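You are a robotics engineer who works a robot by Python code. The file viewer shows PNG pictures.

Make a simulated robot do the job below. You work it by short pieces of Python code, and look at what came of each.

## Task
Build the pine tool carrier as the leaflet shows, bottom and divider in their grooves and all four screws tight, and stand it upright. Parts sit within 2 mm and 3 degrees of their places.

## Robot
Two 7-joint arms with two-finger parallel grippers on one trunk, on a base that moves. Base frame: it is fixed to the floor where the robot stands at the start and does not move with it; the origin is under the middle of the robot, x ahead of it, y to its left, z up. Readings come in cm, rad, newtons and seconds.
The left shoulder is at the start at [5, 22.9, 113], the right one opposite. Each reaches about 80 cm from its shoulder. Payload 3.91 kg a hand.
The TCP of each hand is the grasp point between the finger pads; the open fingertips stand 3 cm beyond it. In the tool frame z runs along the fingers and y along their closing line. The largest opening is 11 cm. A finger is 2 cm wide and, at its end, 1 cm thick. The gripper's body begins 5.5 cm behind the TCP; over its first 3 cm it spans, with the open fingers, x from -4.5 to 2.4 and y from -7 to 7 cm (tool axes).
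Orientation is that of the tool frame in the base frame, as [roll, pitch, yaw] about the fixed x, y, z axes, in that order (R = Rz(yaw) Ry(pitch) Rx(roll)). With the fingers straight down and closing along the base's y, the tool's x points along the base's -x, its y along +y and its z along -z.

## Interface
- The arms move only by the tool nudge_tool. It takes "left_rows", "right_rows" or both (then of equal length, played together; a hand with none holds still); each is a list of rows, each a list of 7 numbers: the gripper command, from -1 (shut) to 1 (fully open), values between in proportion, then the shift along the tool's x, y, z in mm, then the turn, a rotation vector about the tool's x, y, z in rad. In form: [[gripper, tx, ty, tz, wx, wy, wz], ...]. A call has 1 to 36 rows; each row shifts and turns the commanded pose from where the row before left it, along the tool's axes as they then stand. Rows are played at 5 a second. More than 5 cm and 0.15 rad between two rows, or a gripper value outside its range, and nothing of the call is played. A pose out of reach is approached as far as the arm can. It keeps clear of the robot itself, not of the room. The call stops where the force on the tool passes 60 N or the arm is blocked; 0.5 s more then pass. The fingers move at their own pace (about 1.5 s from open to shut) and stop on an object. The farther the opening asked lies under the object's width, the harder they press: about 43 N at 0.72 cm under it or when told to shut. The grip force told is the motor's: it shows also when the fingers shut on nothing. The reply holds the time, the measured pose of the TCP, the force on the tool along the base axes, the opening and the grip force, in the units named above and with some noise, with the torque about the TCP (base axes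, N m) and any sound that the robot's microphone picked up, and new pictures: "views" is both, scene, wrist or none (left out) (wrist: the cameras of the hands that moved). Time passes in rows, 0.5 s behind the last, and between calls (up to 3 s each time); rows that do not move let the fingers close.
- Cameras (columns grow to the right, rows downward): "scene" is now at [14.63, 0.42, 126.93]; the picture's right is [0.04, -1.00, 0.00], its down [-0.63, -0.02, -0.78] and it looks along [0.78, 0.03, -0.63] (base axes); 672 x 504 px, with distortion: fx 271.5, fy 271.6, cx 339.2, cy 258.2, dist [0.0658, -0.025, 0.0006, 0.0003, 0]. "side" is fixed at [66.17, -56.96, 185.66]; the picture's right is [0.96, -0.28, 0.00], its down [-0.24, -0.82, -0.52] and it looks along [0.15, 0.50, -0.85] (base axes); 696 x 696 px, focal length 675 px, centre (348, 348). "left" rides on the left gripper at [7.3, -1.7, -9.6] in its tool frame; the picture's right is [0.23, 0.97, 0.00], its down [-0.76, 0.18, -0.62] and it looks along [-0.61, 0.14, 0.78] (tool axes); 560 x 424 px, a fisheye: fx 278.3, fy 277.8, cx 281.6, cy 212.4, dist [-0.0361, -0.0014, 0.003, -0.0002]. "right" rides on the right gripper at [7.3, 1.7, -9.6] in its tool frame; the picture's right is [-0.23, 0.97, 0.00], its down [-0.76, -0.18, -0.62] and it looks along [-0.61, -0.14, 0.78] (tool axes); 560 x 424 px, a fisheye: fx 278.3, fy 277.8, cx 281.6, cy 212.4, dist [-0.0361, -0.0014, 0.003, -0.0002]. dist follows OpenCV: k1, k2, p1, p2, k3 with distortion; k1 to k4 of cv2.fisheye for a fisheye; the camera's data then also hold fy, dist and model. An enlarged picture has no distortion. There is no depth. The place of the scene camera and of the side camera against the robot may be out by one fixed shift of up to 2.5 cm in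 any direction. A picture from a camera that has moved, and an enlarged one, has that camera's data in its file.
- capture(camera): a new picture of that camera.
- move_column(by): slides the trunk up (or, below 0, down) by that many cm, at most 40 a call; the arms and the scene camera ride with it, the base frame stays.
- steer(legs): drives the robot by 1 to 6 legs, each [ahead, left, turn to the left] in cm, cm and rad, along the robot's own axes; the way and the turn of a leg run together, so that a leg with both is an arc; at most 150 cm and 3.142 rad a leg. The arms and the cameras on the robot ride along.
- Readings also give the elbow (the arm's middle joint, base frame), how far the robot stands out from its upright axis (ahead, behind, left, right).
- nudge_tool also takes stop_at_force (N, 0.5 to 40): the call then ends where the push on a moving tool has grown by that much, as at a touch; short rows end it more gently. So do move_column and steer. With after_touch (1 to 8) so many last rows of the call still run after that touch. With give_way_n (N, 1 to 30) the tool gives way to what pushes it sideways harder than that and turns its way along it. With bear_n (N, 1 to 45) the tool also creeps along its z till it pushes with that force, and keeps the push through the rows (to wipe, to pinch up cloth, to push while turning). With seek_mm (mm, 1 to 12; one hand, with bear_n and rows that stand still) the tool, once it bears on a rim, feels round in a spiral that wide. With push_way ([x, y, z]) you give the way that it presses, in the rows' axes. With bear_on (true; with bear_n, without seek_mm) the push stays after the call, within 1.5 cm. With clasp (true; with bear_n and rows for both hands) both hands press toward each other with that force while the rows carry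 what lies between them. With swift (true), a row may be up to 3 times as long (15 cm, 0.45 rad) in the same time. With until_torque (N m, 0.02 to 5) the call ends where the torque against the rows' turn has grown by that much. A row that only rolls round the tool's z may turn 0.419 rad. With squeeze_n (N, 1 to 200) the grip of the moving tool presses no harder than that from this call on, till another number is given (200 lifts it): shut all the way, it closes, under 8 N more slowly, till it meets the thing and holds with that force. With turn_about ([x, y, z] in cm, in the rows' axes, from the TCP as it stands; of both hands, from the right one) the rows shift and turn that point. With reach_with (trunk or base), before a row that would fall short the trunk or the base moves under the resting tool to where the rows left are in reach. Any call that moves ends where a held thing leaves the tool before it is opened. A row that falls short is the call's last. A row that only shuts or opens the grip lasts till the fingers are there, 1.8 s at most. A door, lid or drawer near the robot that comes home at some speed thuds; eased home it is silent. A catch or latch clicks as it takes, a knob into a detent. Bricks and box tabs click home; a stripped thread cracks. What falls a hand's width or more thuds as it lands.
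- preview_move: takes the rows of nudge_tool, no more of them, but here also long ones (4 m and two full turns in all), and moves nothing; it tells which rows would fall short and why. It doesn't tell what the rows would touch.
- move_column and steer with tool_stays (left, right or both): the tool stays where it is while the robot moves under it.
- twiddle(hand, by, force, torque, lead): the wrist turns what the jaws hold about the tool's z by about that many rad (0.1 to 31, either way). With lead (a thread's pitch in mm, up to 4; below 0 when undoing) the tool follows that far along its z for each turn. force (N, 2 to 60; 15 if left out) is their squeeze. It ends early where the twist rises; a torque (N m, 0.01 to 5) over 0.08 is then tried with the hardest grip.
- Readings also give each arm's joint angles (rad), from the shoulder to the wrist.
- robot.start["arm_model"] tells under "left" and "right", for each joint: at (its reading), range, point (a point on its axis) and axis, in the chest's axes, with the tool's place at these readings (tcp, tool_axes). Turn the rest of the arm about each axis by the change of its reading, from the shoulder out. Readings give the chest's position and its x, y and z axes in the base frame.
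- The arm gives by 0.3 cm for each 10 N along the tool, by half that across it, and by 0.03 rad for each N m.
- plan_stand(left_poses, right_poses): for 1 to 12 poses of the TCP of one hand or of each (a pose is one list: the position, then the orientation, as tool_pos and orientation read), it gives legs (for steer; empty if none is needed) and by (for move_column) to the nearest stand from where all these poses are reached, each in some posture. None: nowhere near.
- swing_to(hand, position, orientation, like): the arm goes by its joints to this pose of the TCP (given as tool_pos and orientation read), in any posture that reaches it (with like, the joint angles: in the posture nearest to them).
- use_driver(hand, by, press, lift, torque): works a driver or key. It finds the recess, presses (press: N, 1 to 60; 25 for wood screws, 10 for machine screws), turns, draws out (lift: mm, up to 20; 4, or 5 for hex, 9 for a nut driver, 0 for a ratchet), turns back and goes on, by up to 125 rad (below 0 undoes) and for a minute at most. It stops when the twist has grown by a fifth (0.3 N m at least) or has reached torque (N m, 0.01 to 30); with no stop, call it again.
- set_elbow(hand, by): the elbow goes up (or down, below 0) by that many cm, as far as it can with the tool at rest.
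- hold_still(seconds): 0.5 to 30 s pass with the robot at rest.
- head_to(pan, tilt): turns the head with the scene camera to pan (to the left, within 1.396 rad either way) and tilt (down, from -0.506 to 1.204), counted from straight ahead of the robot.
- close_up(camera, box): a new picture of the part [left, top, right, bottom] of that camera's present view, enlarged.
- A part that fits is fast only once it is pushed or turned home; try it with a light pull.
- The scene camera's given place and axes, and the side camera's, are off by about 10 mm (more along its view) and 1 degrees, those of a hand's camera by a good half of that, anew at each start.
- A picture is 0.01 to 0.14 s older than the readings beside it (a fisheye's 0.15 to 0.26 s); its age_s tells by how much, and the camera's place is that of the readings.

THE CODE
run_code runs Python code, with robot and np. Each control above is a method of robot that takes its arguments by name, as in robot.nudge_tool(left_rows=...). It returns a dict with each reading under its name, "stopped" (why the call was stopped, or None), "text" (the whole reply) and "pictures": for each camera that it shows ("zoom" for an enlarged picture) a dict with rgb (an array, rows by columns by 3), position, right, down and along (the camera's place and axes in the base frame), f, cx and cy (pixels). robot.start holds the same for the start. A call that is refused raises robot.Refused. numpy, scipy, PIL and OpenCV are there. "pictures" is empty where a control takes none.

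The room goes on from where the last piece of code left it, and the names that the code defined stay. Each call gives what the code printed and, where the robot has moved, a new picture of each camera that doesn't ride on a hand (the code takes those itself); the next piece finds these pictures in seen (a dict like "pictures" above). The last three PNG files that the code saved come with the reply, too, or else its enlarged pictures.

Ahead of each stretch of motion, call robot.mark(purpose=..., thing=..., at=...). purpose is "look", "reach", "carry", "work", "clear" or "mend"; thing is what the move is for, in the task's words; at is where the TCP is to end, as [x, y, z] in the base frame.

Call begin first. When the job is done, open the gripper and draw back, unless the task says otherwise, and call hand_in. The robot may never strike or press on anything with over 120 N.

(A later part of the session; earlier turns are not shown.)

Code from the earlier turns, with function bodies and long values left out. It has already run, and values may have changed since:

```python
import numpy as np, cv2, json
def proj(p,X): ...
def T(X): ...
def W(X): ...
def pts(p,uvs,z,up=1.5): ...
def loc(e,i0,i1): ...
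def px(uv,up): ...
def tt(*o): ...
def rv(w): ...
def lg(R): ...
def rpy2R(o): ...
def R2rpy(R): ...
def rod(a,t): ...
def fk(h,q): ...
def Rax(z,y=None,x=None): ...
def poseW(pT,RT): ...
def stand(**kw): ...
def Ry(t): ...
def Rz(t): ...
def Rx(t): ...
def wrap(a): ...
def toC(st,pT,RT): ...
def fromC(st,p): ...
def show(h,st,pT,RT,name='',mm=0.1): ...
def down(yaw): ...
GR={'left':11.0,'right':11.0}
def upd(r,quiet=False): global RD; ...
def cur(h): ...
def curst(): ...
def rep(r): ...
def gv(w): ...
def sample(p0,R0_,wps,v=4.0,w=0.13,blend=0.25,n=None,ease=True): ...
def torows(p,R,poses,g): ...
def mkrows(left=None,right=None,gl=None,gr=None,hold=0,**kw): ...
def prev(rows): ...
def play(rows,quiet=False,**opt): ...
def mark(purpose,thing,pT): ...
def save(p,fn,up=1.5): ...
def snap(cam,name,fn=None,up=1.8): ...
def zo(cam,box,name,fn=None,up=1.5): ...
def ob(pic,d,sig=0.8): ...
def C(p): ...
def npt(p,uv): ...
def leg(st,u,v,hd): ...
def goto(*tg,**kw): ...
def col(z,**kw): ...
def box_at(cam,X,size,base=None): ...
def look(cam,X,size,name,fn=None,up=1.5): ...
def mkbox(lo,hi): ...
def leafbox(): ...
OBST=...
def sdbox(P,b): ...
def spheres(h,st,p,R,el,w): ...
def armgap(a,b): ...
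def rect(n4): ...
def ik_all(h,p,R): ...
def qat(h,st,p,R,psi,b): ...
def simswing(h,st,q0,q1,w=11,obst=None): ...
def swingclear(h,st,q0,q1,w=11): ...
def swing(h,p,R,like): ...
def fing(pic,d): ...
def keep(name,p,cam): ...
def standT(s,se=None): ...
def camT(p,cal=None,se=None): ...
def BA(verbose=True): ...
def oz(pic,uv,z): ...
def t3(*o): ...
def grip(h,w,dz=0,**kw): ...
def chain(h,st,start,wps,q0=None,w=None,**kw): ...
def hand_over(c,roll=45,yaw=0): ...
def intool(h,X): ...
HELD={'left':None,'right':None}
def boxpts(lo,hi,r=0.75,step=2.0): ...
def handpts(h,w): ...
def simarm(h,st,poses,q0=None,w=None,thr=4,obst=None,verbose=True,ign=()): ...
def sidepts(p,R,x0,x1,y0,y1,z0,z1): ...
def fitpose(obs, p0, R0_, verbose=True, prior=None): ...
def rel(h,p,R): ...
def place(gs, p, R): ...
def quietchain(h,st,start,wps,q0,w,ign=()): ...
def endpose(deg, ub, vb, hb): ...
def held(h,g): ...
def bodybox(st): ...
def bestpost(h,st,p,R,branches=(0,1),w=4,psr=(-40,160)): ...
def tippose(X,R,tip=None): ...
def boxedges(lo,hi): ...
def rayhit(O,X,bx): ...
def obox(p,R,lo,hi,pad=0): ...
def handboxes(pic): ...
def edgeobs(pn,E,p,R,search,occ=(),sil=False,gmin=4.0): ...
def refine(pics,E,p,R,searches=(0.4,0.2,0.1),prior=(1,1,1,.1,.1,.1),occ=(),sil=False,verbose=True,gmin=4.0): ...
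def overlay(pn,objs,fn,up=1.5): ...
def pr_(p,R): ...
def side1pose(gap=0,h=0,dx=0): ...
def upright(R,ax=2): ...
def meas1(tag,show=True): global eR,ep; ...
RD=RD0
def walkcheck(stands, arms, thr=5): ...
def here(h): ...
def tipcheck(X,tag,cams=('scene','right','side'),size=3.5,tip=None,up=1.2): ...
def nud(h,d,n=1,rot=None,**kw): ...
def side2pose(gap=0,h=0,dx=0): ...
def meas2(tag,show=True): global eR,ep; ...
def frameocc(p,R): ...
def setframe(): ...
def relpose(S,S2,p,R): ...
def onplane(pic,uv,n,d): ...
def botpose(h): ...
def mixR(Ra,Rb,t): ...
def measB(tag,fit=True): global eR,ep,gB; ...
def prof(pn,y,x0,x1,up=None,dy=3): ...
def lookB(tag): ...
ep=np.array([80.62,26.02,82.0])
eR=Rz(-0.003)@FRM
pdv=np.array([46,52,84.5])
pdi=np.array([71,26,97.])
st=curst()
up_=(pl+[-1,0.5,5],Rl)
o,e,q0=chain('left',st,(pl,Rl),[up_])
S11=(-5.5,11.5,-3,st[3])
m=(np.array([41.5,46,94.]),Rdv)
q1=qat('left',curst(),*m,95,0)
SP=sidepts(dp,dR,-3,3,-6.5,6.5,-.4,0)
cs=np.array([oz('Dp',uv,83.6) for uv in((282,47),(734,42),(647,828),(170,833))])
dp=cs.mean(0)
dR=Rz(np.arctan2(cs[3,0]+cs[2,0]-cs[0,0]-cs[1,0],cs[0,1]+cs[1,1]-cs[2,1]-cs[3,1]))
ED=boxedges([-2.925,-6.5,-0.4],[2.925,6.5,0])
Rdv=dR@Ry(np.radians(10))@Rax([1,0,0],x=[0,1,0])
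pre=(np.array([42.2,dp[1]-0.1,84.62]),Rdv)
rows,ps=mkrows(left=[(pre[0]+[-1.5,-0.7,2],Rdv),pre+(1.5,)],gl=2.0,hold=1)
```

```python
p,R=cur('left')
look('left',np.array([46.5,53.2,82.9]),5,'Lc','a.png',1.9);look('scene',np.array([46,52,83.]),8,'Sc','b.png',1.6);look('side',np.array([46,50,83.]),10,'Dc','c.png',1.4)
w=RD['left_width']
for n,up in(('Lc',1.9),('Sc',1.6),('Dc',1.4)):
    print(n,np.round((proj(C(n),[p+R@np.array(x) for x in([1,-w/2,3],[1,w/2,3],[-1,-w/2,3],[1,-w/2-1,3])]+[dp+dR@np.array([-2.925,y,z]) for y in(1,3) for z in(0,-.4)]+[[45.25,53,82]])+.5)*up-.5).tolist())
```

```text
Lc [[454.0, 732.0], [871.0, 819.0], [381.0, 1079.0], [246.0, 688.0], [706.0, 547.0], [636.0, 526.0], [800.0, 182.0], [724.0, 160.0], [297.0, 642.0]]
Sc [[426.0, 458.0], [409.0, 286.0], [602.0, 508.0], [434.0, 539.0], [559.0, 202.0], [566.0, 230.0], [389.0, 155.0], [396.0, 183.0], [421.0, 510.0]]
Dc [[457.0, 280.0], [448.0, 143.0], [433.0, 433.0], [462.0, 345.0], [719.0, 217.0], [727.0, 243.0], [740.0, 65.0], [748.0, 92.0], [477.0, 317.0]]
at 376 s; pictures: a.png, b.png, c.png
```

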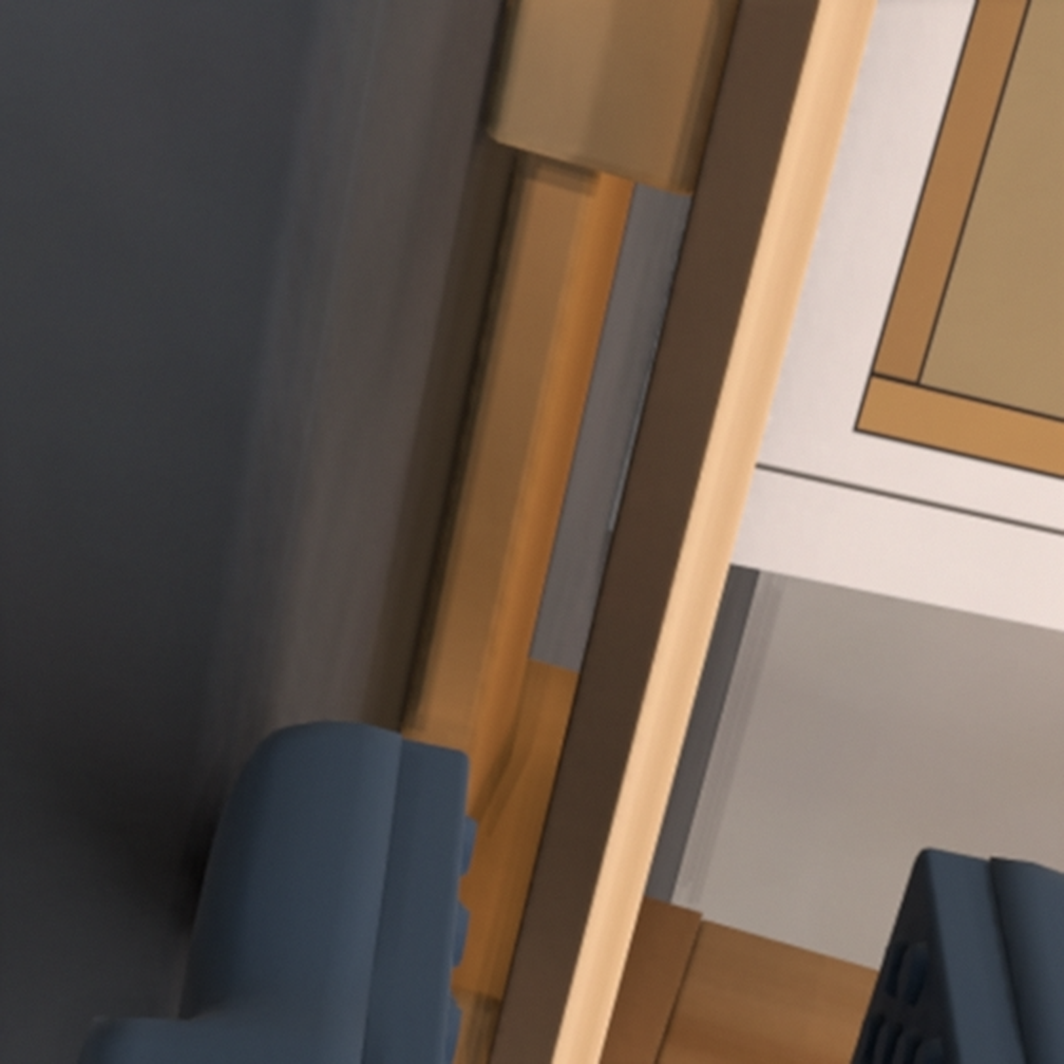

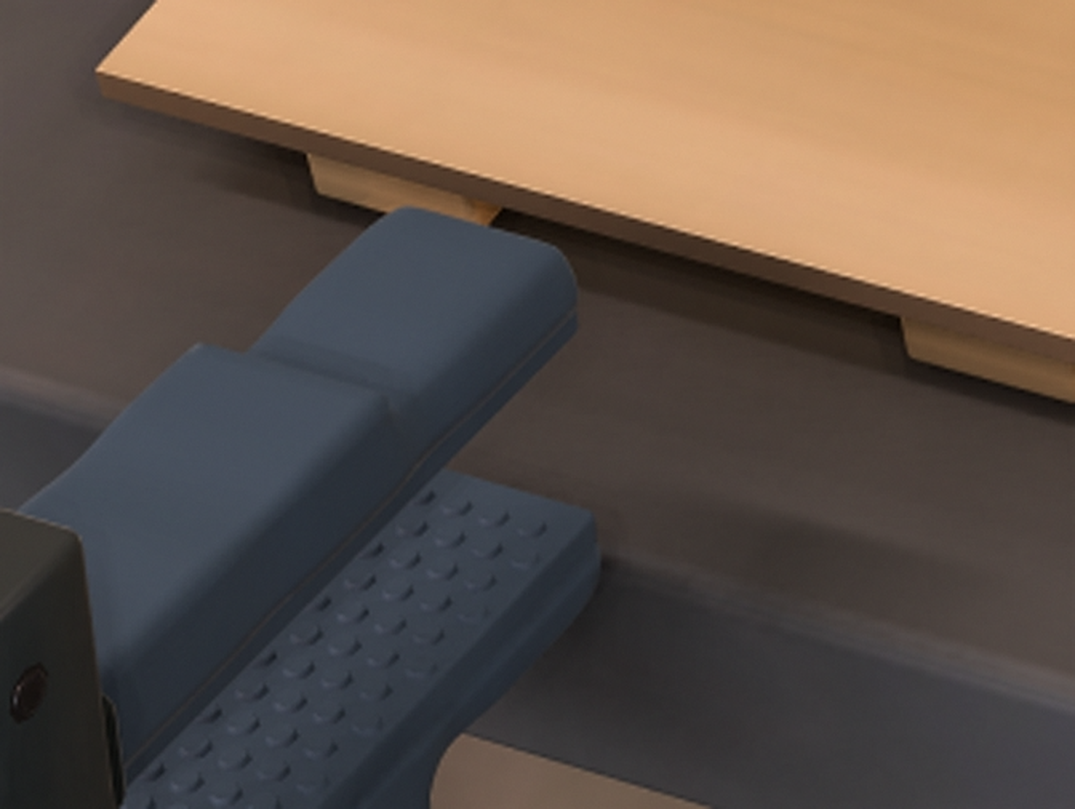

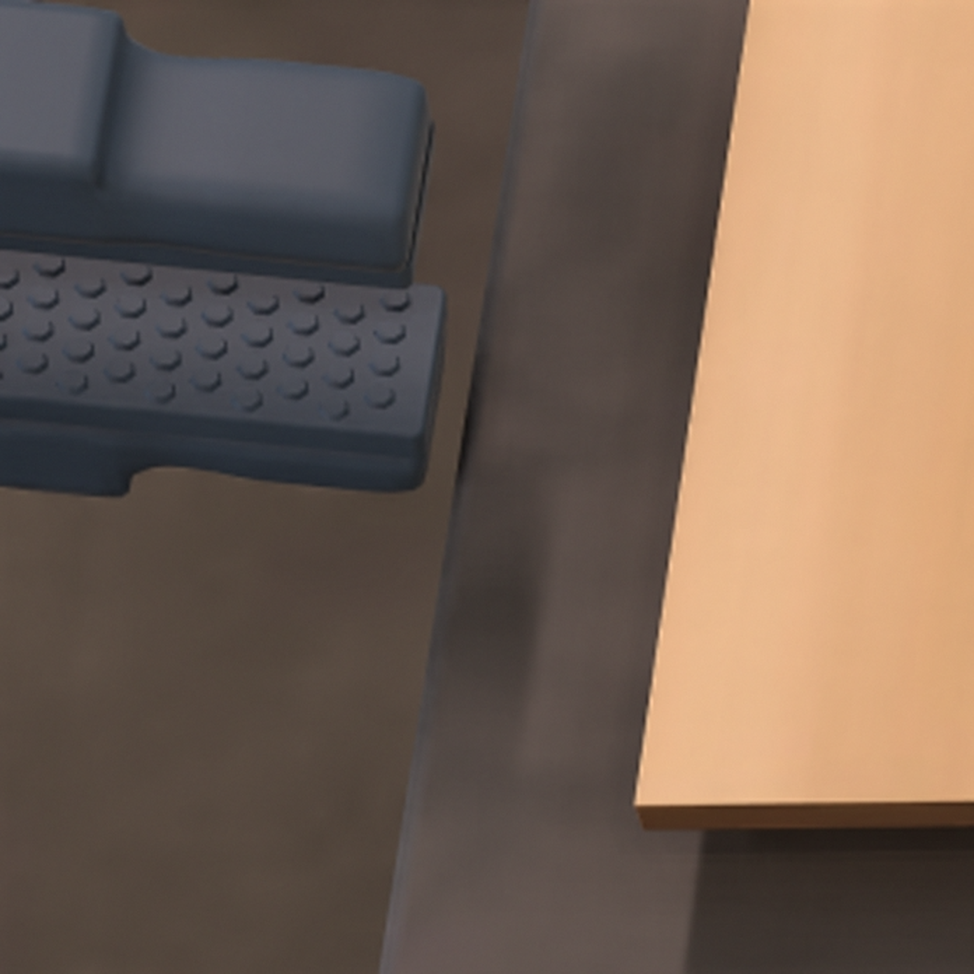

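```python
p,R=cur('left')
rows,ps=mkrows(left=[(p+[0.1,0.05,0.25],R,0.3),(p+[1.3,0.1,0.25],R,0.6),(p+[1.7,0.1,-0.3],R,0.12)],ease=False)
play(rows,stop_at_force=2.5)
```

```text
t 377.8 stopped: stopped in row 8 (left hand): the force on the tool changed by as much as was asked; the commanded pose now lies on the row's line, as far along as the tool got | stand [ -5.6  12.1  -3.2 120.4]
 L p[43.82 51.86 84.63] z[0.985, 0.008, -0.173] x[-0.008, 1.0, -0.001] w2.04 g0.1 F[ 0.59 -0.25  0.4 ] M[0.03 0.03 0.01]
    q[ 0.43  1.23 -1.32  1.65 -1.14 -0.83  0.93] el[  8.  63. 110.]
 R p[ 30.25 -18.17 112.13] z[0.061, 0.998, -0.004] x[0.998, -0.061, -0.004] w4.17 g42.8 F[-0.36 -0.21 -2.6 ] M[-0.05 -0.02 -0.02]
    q[ 0.91  1.49 -1.13  1.78 -0.04  1.28 -0.21] el[  0. -42. 119.]
  > left joints allow a turn about the tool's z of: [4.014, -2.094]
  > stopped in row 8 (left hand): the force on the tool changed by as much as was asked; the commanded pose now lies on the row's line, as far along as the tool got
at 378 s; pictures: scene, side
```

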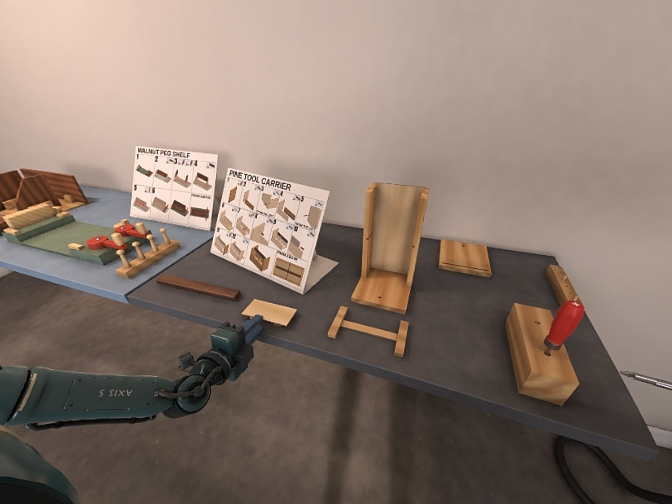

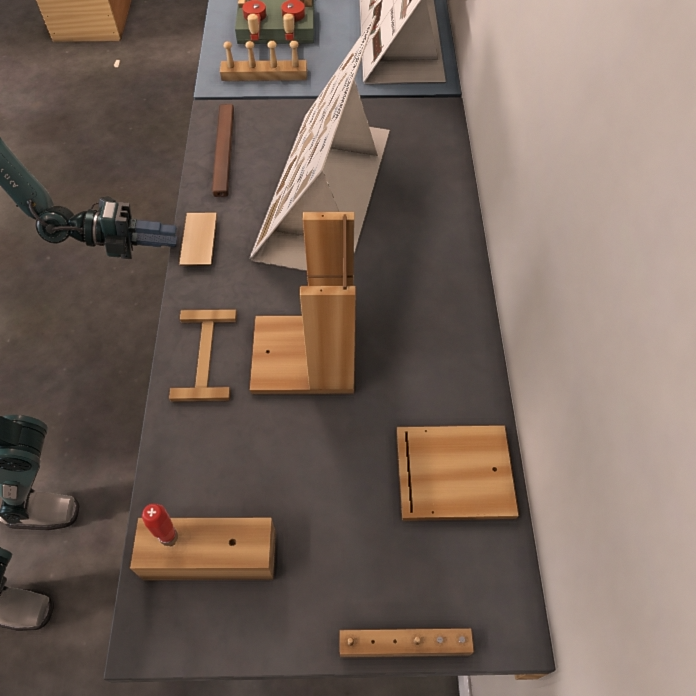

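```python
p,R=cur('left')
rows,ps=mkrows(left=[(p+[2.3,0.03,0.01],R,0.5)],ease=False)
play(rows,stop_at_force=6)
```

```text
t 379.0 stopped: stopped in row 4 (left hand): the force on the tool changed by as much as was asked; the commanded pose now lies on the row's line, as far along as the tool got | stand [ -5.6  12.1  -3.2 120.4]
 L p[44.5  51.95 84.6 ] z[0.985, 0.008, -0.171] x[-0.008, 1.0, -0.001] w2.04 g0.1 F[-0.16 -0.88  0.  ] M[ 0.01 -0.03  0.02]
    q[ 0.43  1.22 -1.31  1.63 -1.14 -0.81  0.93] el[  8.  63. 109.]
 R p[ 30.25 -18.17 112.13] z[0.061, 0.998, -0.004] x[0.998, -0.061, -0.004] w4.17 g43.2 F[-0.48 -0.14 -3.  ] M[-0.03 -0.02 -0.02]
    q[ 0.91  1.49 -1.13  1.78 -0.04  1.28 -0.21] el[  0. -42. 119.]
  > left joints allow a turn about the tool's z of: [4.014, -2.094]
  > stopped in row 4 (left hand): the force on the tool changed by as much as was asked; the commanded pose now lies on the row's line, as far along as the tool got
at 379 s; pictures: scene, side
```

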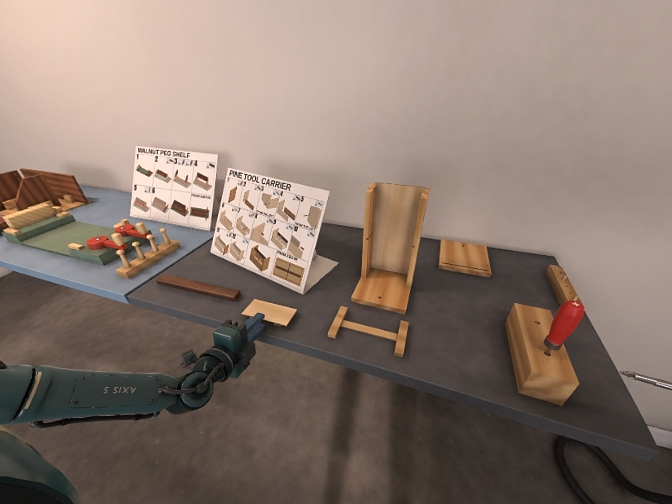

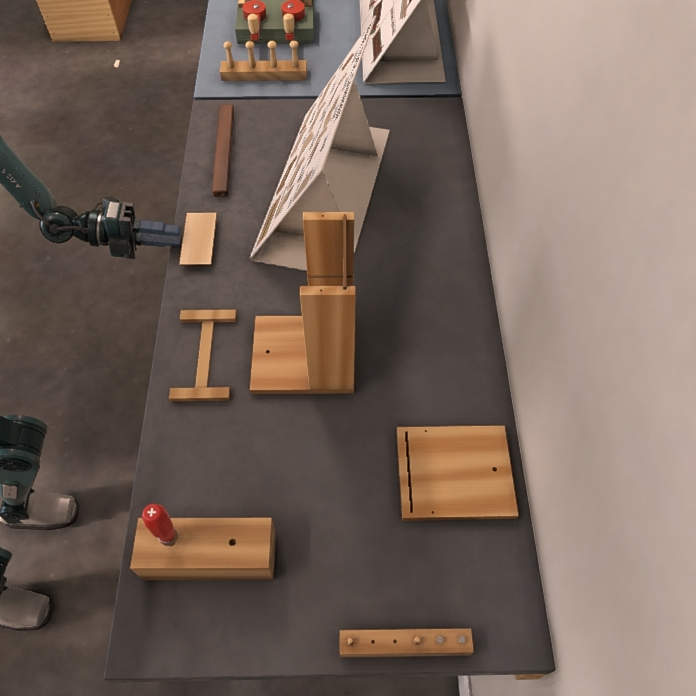

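```python
look('left',np.array([48,53.2,83.2]),5,'Lc','a.png',1.6);look('side',np.array([49,52,83.]),12,'Dc','c.png',1.4)
print((proj(C('Dc'),cs)+.5)*1.4-.5)
```

```text
[[452.94  57.98]
 [931.6   52.69]
 [839.47 885.04]
 [334.34 890.33]]
at 379 s; pictures: a.png, c.png
```

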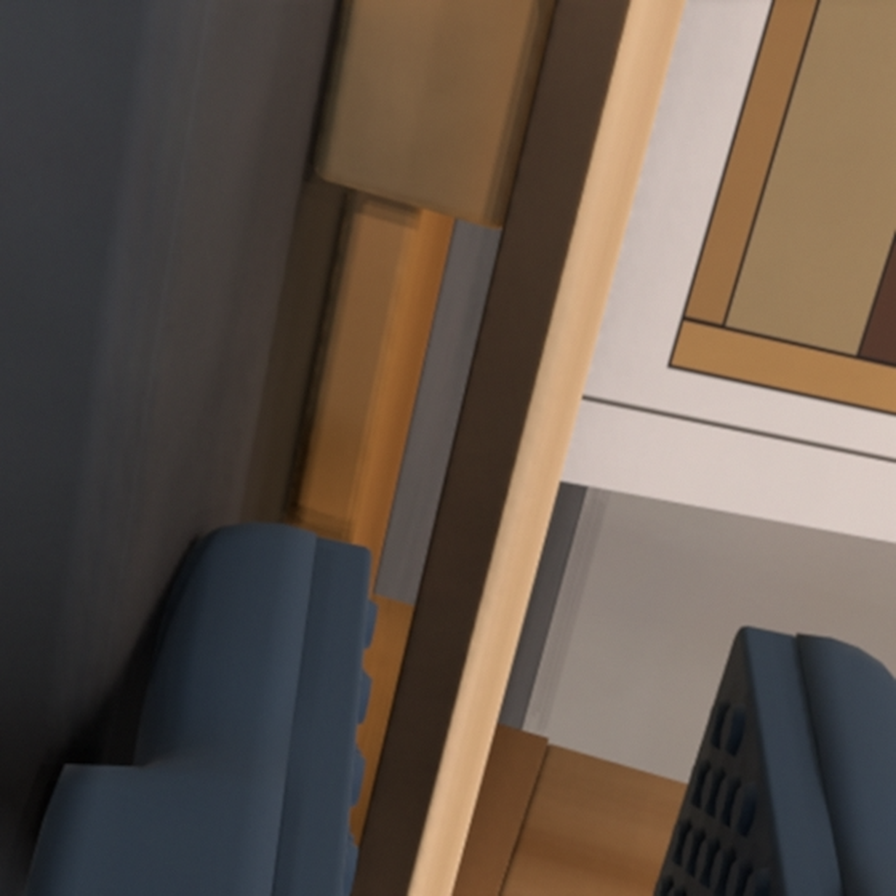

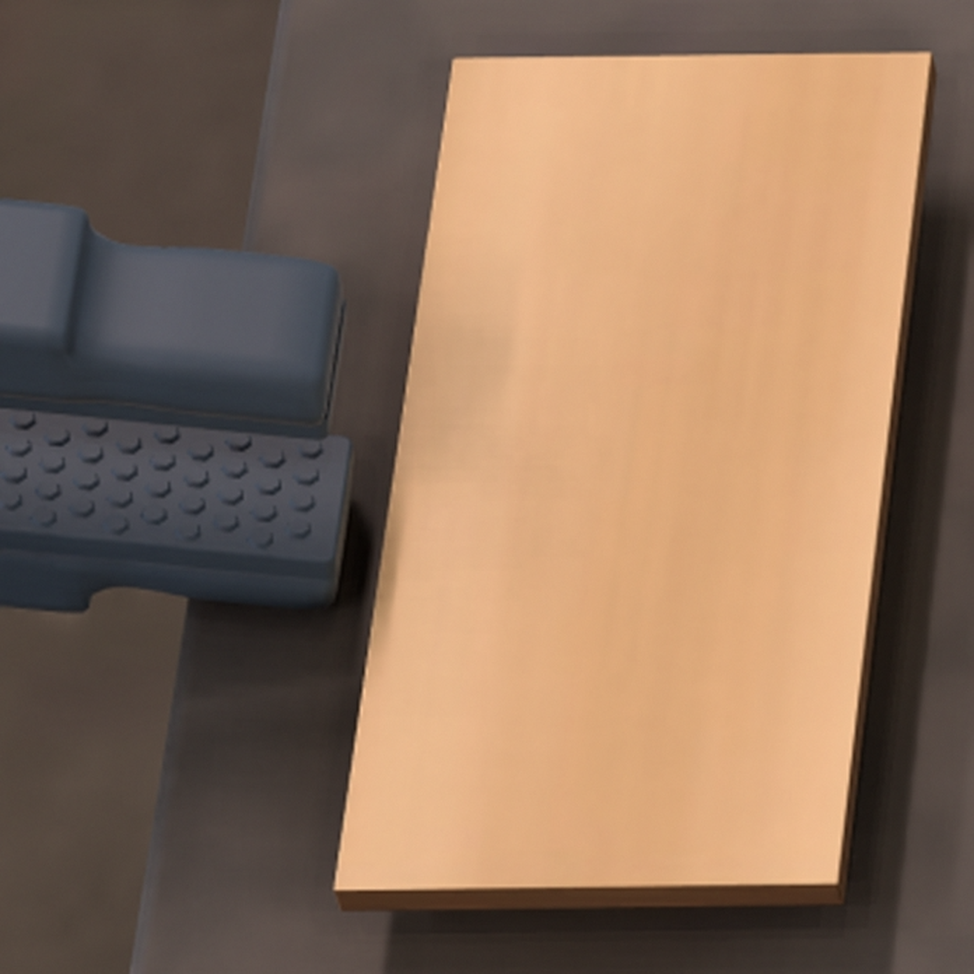

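```python
p,R=cur('left')
rows,ps=mkrows(left=[(p+[0.15,0,0.07],R,0.17),(p+[1.6,0.02,0.07],R,0.3)],ease=False)
play(rows,stop_at_force=6)
```

```text
t 380.5 stopped: None | stand [ -5.6  12.1  -3.2 120.4]
 L p[46.1  52.03 84.56] z[0.985, 0.008, -0.173] x[-0.008, 1.0, -0.003] w2.06 g0.7 F[ 0.53  0.67 -0.6 ] M[-0.02  0.01  0.02]
    q[ 0.46  1.19 -1.29  1.59 -1.13 -0.77  0.93] el[  8.  63. 109.]
 R p[ 30.26 -18.16 112.13] z[0.061, 0.998, -0.004] x[0.998, -0.061, -0.004] w4.17 g43.2 F[-0.86 -0.25 -3.2 ] M[-0.07 -0.    0.01]
    q[ 0.91  1.49 -1.13  1.78 -0.04  1.28 -0.21] el[  0. -42. 119.]
  > left joints allow a turn about the tool's z of: [4.014, -2.094]
at 381 s; pictures: scene, side
```

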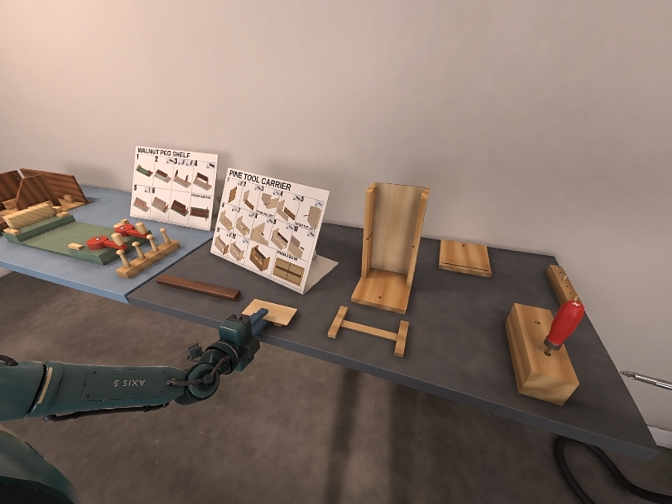

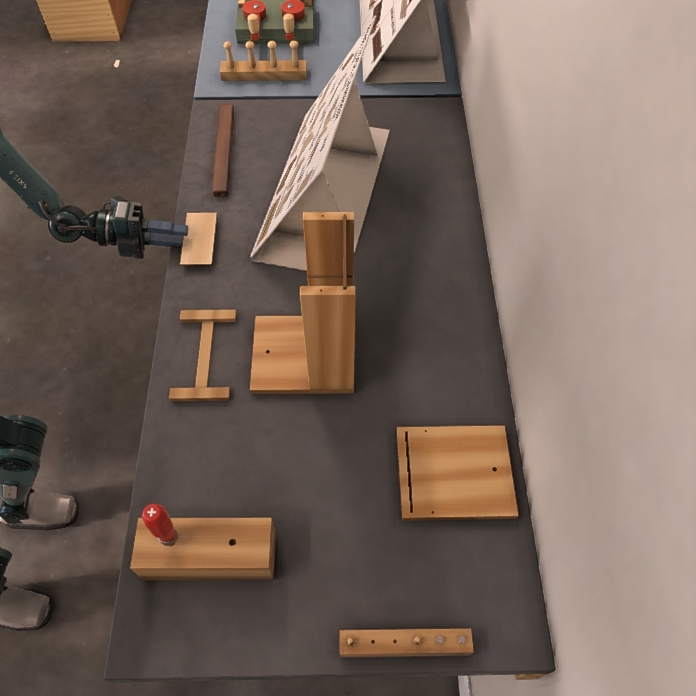

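```python
look('left',np.array([48,53.2,83.2]),5,'Lc','a.png',1.6);look('side',np.array([49,52,83.]),12,'Dc','c.png',1.4)
print((proj(C('Dc'),cs)+.5)*1.4-.5)
```

```text
[[452.94  57.98]
 [931.6   52.69]
 [839.47 885.04]
 [334.34 890.33]]
at 381 s; pictures: a.png, c.png
```

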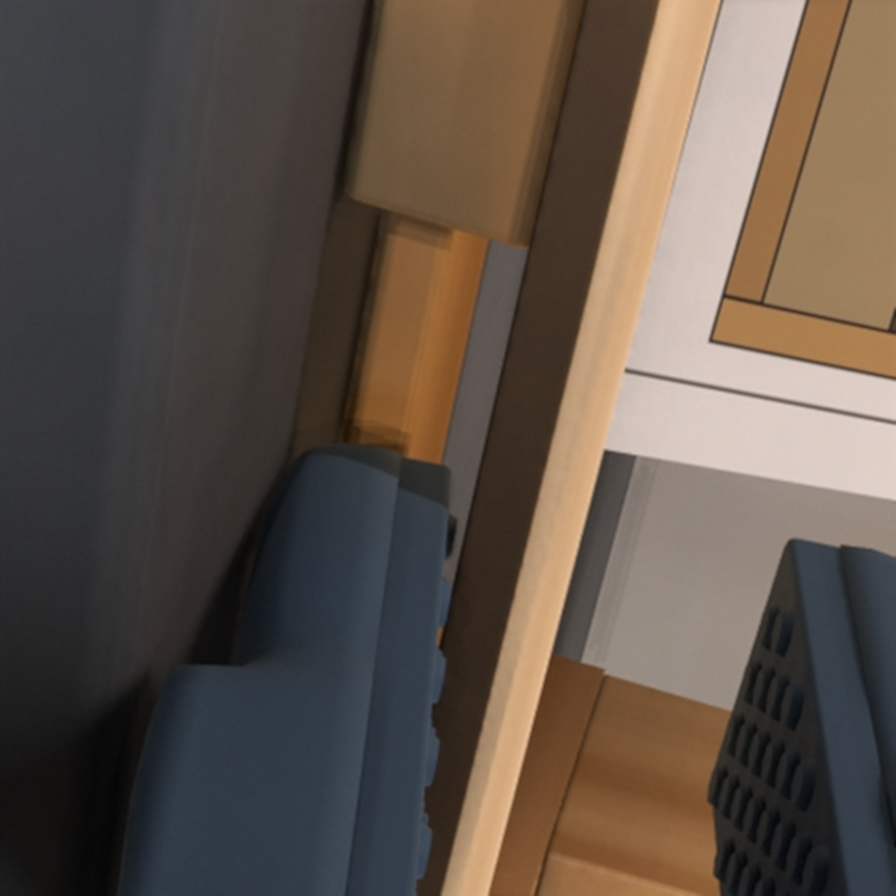

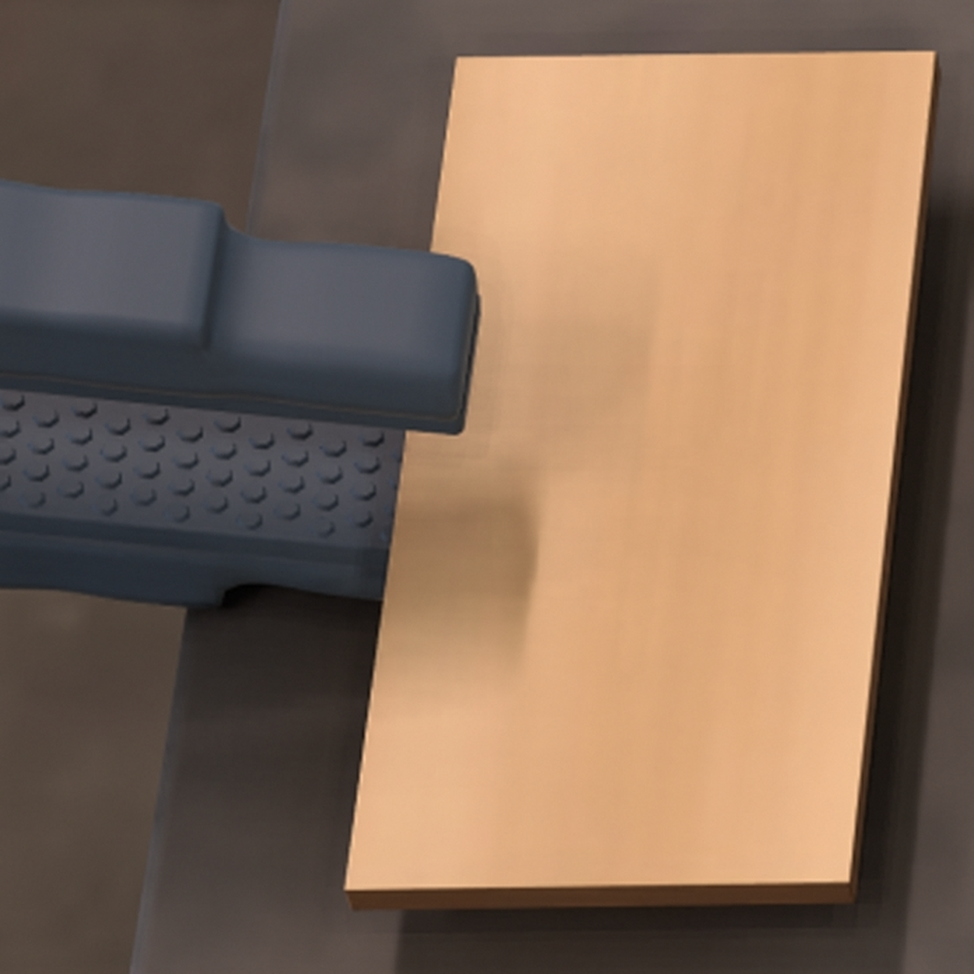

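```python
p,R=cur('left');upv=R.T@np.array([0,0,1.])
rows=[[g,*map(float,upv*d),0,0,0] for g,d in((gv(2.05),1.5),(gv(1.5),1.0),(gv(1.0),0.7),(-1,0),(-1,0),(-1,0))]
upd(robot.nudge_tool(left_rows=rows));GR['left']=0
```

```text
t 382.2 stopped: None | stand [ -5.6  12.1  -3.2 120.4]
 L p[46.1  51.94 84.9 ] z[0.985, 0.008, -0.173] x[-0.008, 1.0, -0.001] w0.28 g43.3 F[-0.66  0.12  0.8 ] M[-0.02 -0.04 -0.02]
    q[ 0.46  1.19 -1.29  1.6  -1.12 -0.76  0.92] el[  8.  62. 109.]
 R p[ 30.26 -18.16 112.14] z[0.061, 0.998, -0.004] x[0.998, -0.061, -0.004] w4.17 g42.5 F[ 1.46 -0.72 -3.3 ] M[-0.05  0.03  0.  ]
    q[ 0.91  1.49 -1.13  1.78 -0.04  1.28 -0.21] el[  0. -42. 119.]
  > left joints allow a turn about the tool's z of: [4.014, -2.094]
at 382 s; pictures: scene, side
```

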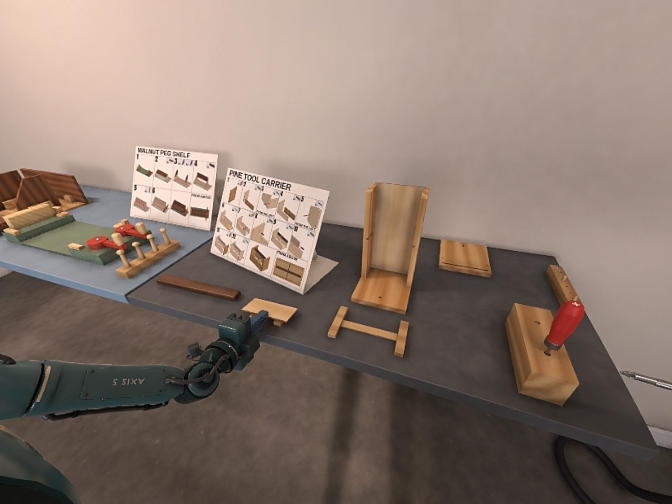

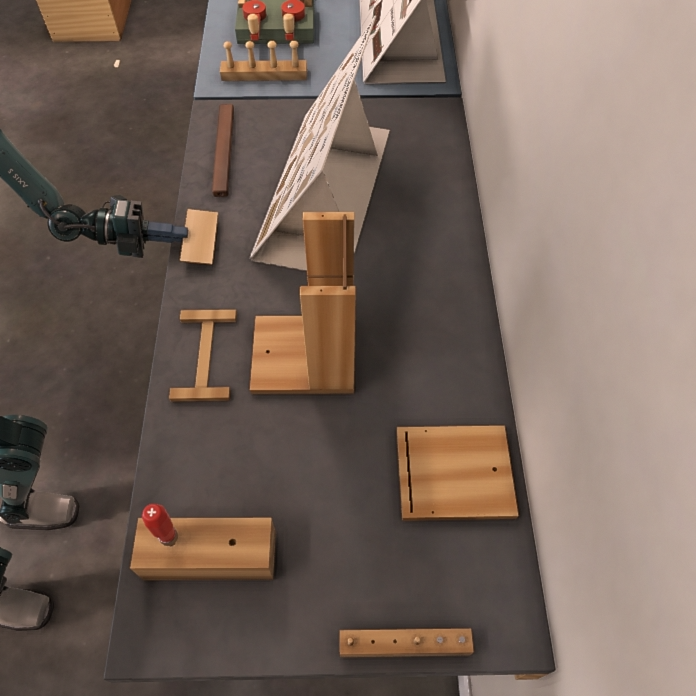

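```python
p,R=cur('left')
gD=(np.array([-0.05,0.2,2.25+2.925]),np.array([[0,1,0],[0,0,1.],[1,0,0]]));dp,dR=held('left',gD)
SP=sidepts(dp,dR,-3,3,-6.5,6.5,-.4,0);look('scene',SP,3,'Sp');look('side',SP,3,'Dp');look('left',p+R[:,2]*4,9,'Lc','c.png',1.6)
overlay('Sp',[(ED,dp,dR)],'a.png',1.6);overlay('Dp',[(ED,dp,dR)],'b.png',1.3)
```

```text
at 382 s; pictures: c.png, a.png, b.png
```

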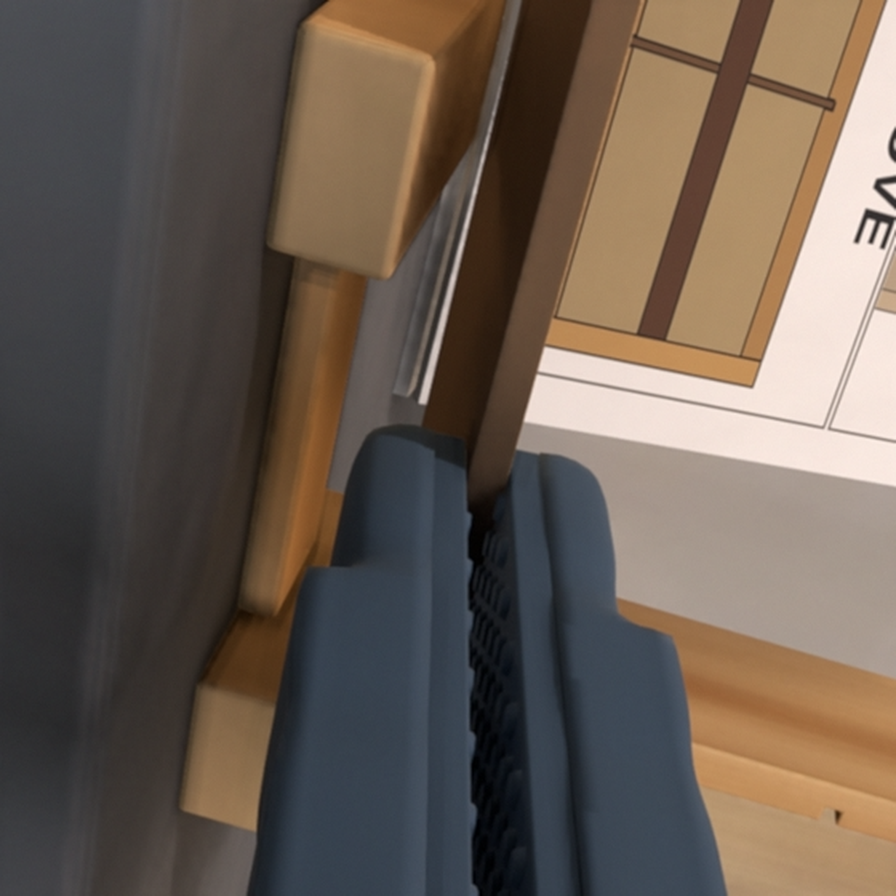

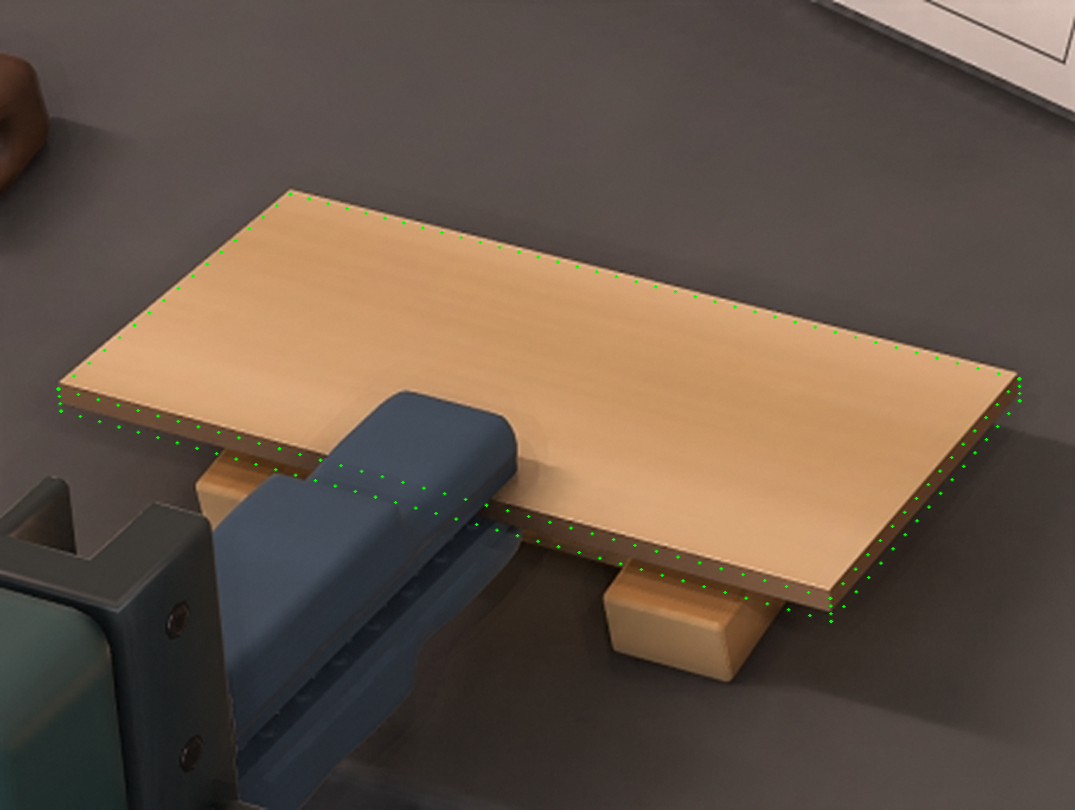

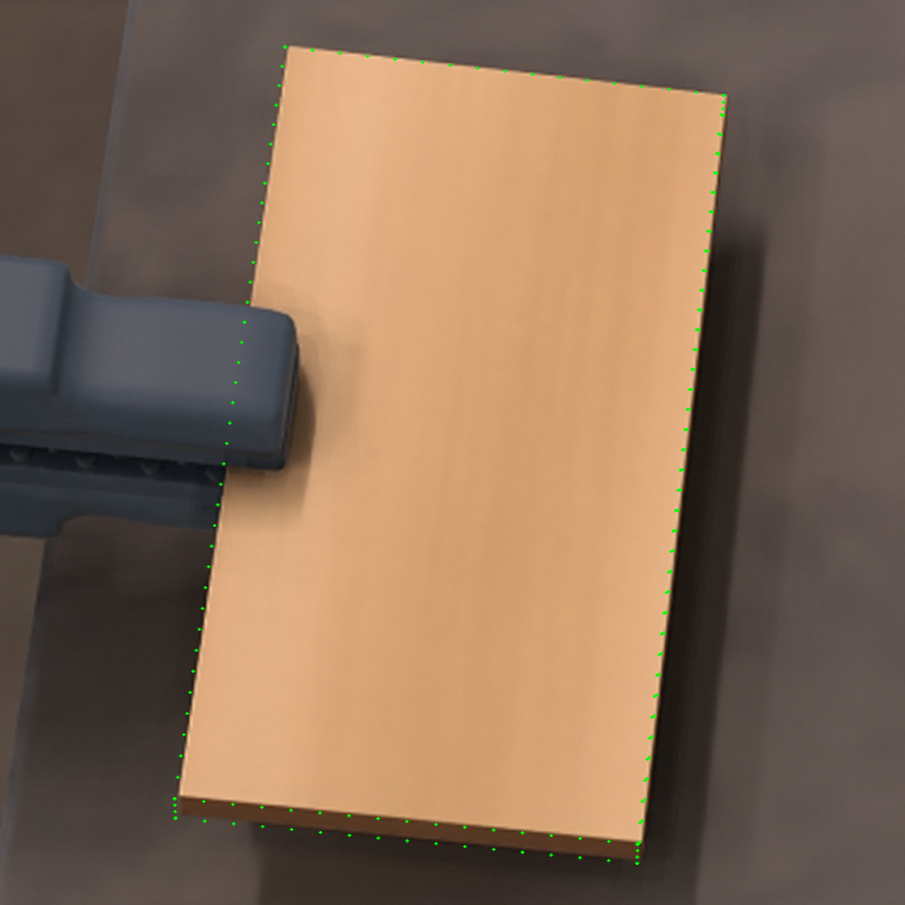

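```python
gD=(np.array([-0.04,0.2,2.3+2.925]),gD[1])
DP=boxpts([-2.9,-6.5,-0.6],[2.9,6.5,0.2],r=0.4,step=2);HL=DP.copy();HL[:,:3]=gD[0]+DP[:,:3]@gD[1].T;HELD['left']=HL
def divpose(gap): return ep+eR@np.array([0,7.5+gap+2.925,15.18]),eR@np.array([[0,1,0],[-1,0,0],[0,0,1.]])
pp,pR=place(gD,*divpose(1.0));pl,Rl=cur('left')
OBST['div']=mkbox([48.5,47.5,82],[53.5,56.5,83.2])
rows,ps=mkrows(left=[(pl+[0.3,-1,4],Rl,2.5),(np.array([53,33,96.]),pR),(pp+[-3,0.3,0],pR),(pp,pR,1.5)],hold=1)
a=simarm('left',curst(),ps['left']);prev(rows)
mark('carry','divider',pp);play(rows)
upd(robot.head_to(pan=0.2,tilt=0.45),quiet=True)
```

```text
left n 15 end q [ 0.84  0.48 -1.16  1.31 -0.75 -0.8   0.19] el [ 23.  46. 102.] psi 69 min margin 0.69 maxstep 0.12 {('table', 'finger'): (1.4, 0), ('table', 'held'): (1.7, 0), ('div', 'finger'): (0.6, 0), ('div', 'held'): (0.5, 0), ('side1', 'held'): (1.0, 13), ('side2', 'held'): (1.0, 13)}
preview: every row is in reach
t 385.6 stopped: None | stand [ -5.6  12.1  -3.2 120.5]
 L p[64.15 26.04 97.02] z[1.0, 0.002, -0.006] x[-0.002, 1.0, -0.003] w0.28 g42.8 F[-0.18  0.26 -0.8 ] M[-0.03  0.02  0.02]
    q[ 0.89  0.48 -1.22  1.29 -0.72 -0.82  0.22] el[ 24.  46. 103.]
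 R p[ 30.26 -18.16 112.13] z[0.061, 0.998, -0.004] x[0.998, -0.061, -0.004] w4.17 g42.4 F[-0.12  0.07 -2.8 ] M[-0.05 -0.    0.  ]
    q[ 0.91  1.49 -1.13  1.78 -0.04  1.28 -0.21] el[  0. -42. 118.]
  > left joints allow a turn about the tool's z of: [4.014, -4.538]
at 387 s; pictures: scene, side
```

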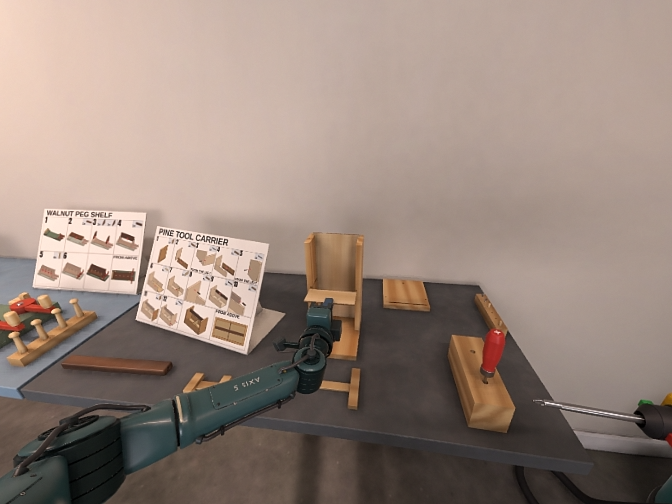

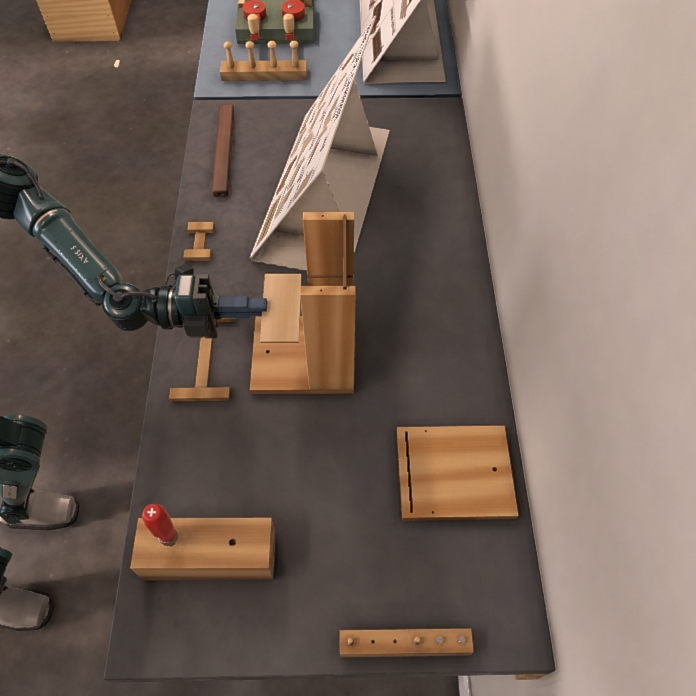

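```python
def lookD(tag):
    M=np.array([ep+eR@np.array([x,7.5,15]) for x in(-7,7)])
    look('scene',M,3,'S'+tag,'a.png',1.8);look('left',M,2.5,'L'+tag,'b.png',2.0);look('side',np.array([[68,19,97],[75,33,97]]),2,'D'+tag,'c.png',1.5)
lookD('d1')
```

```text
at 387 s; pictures: a.png, b.png, c.png
```

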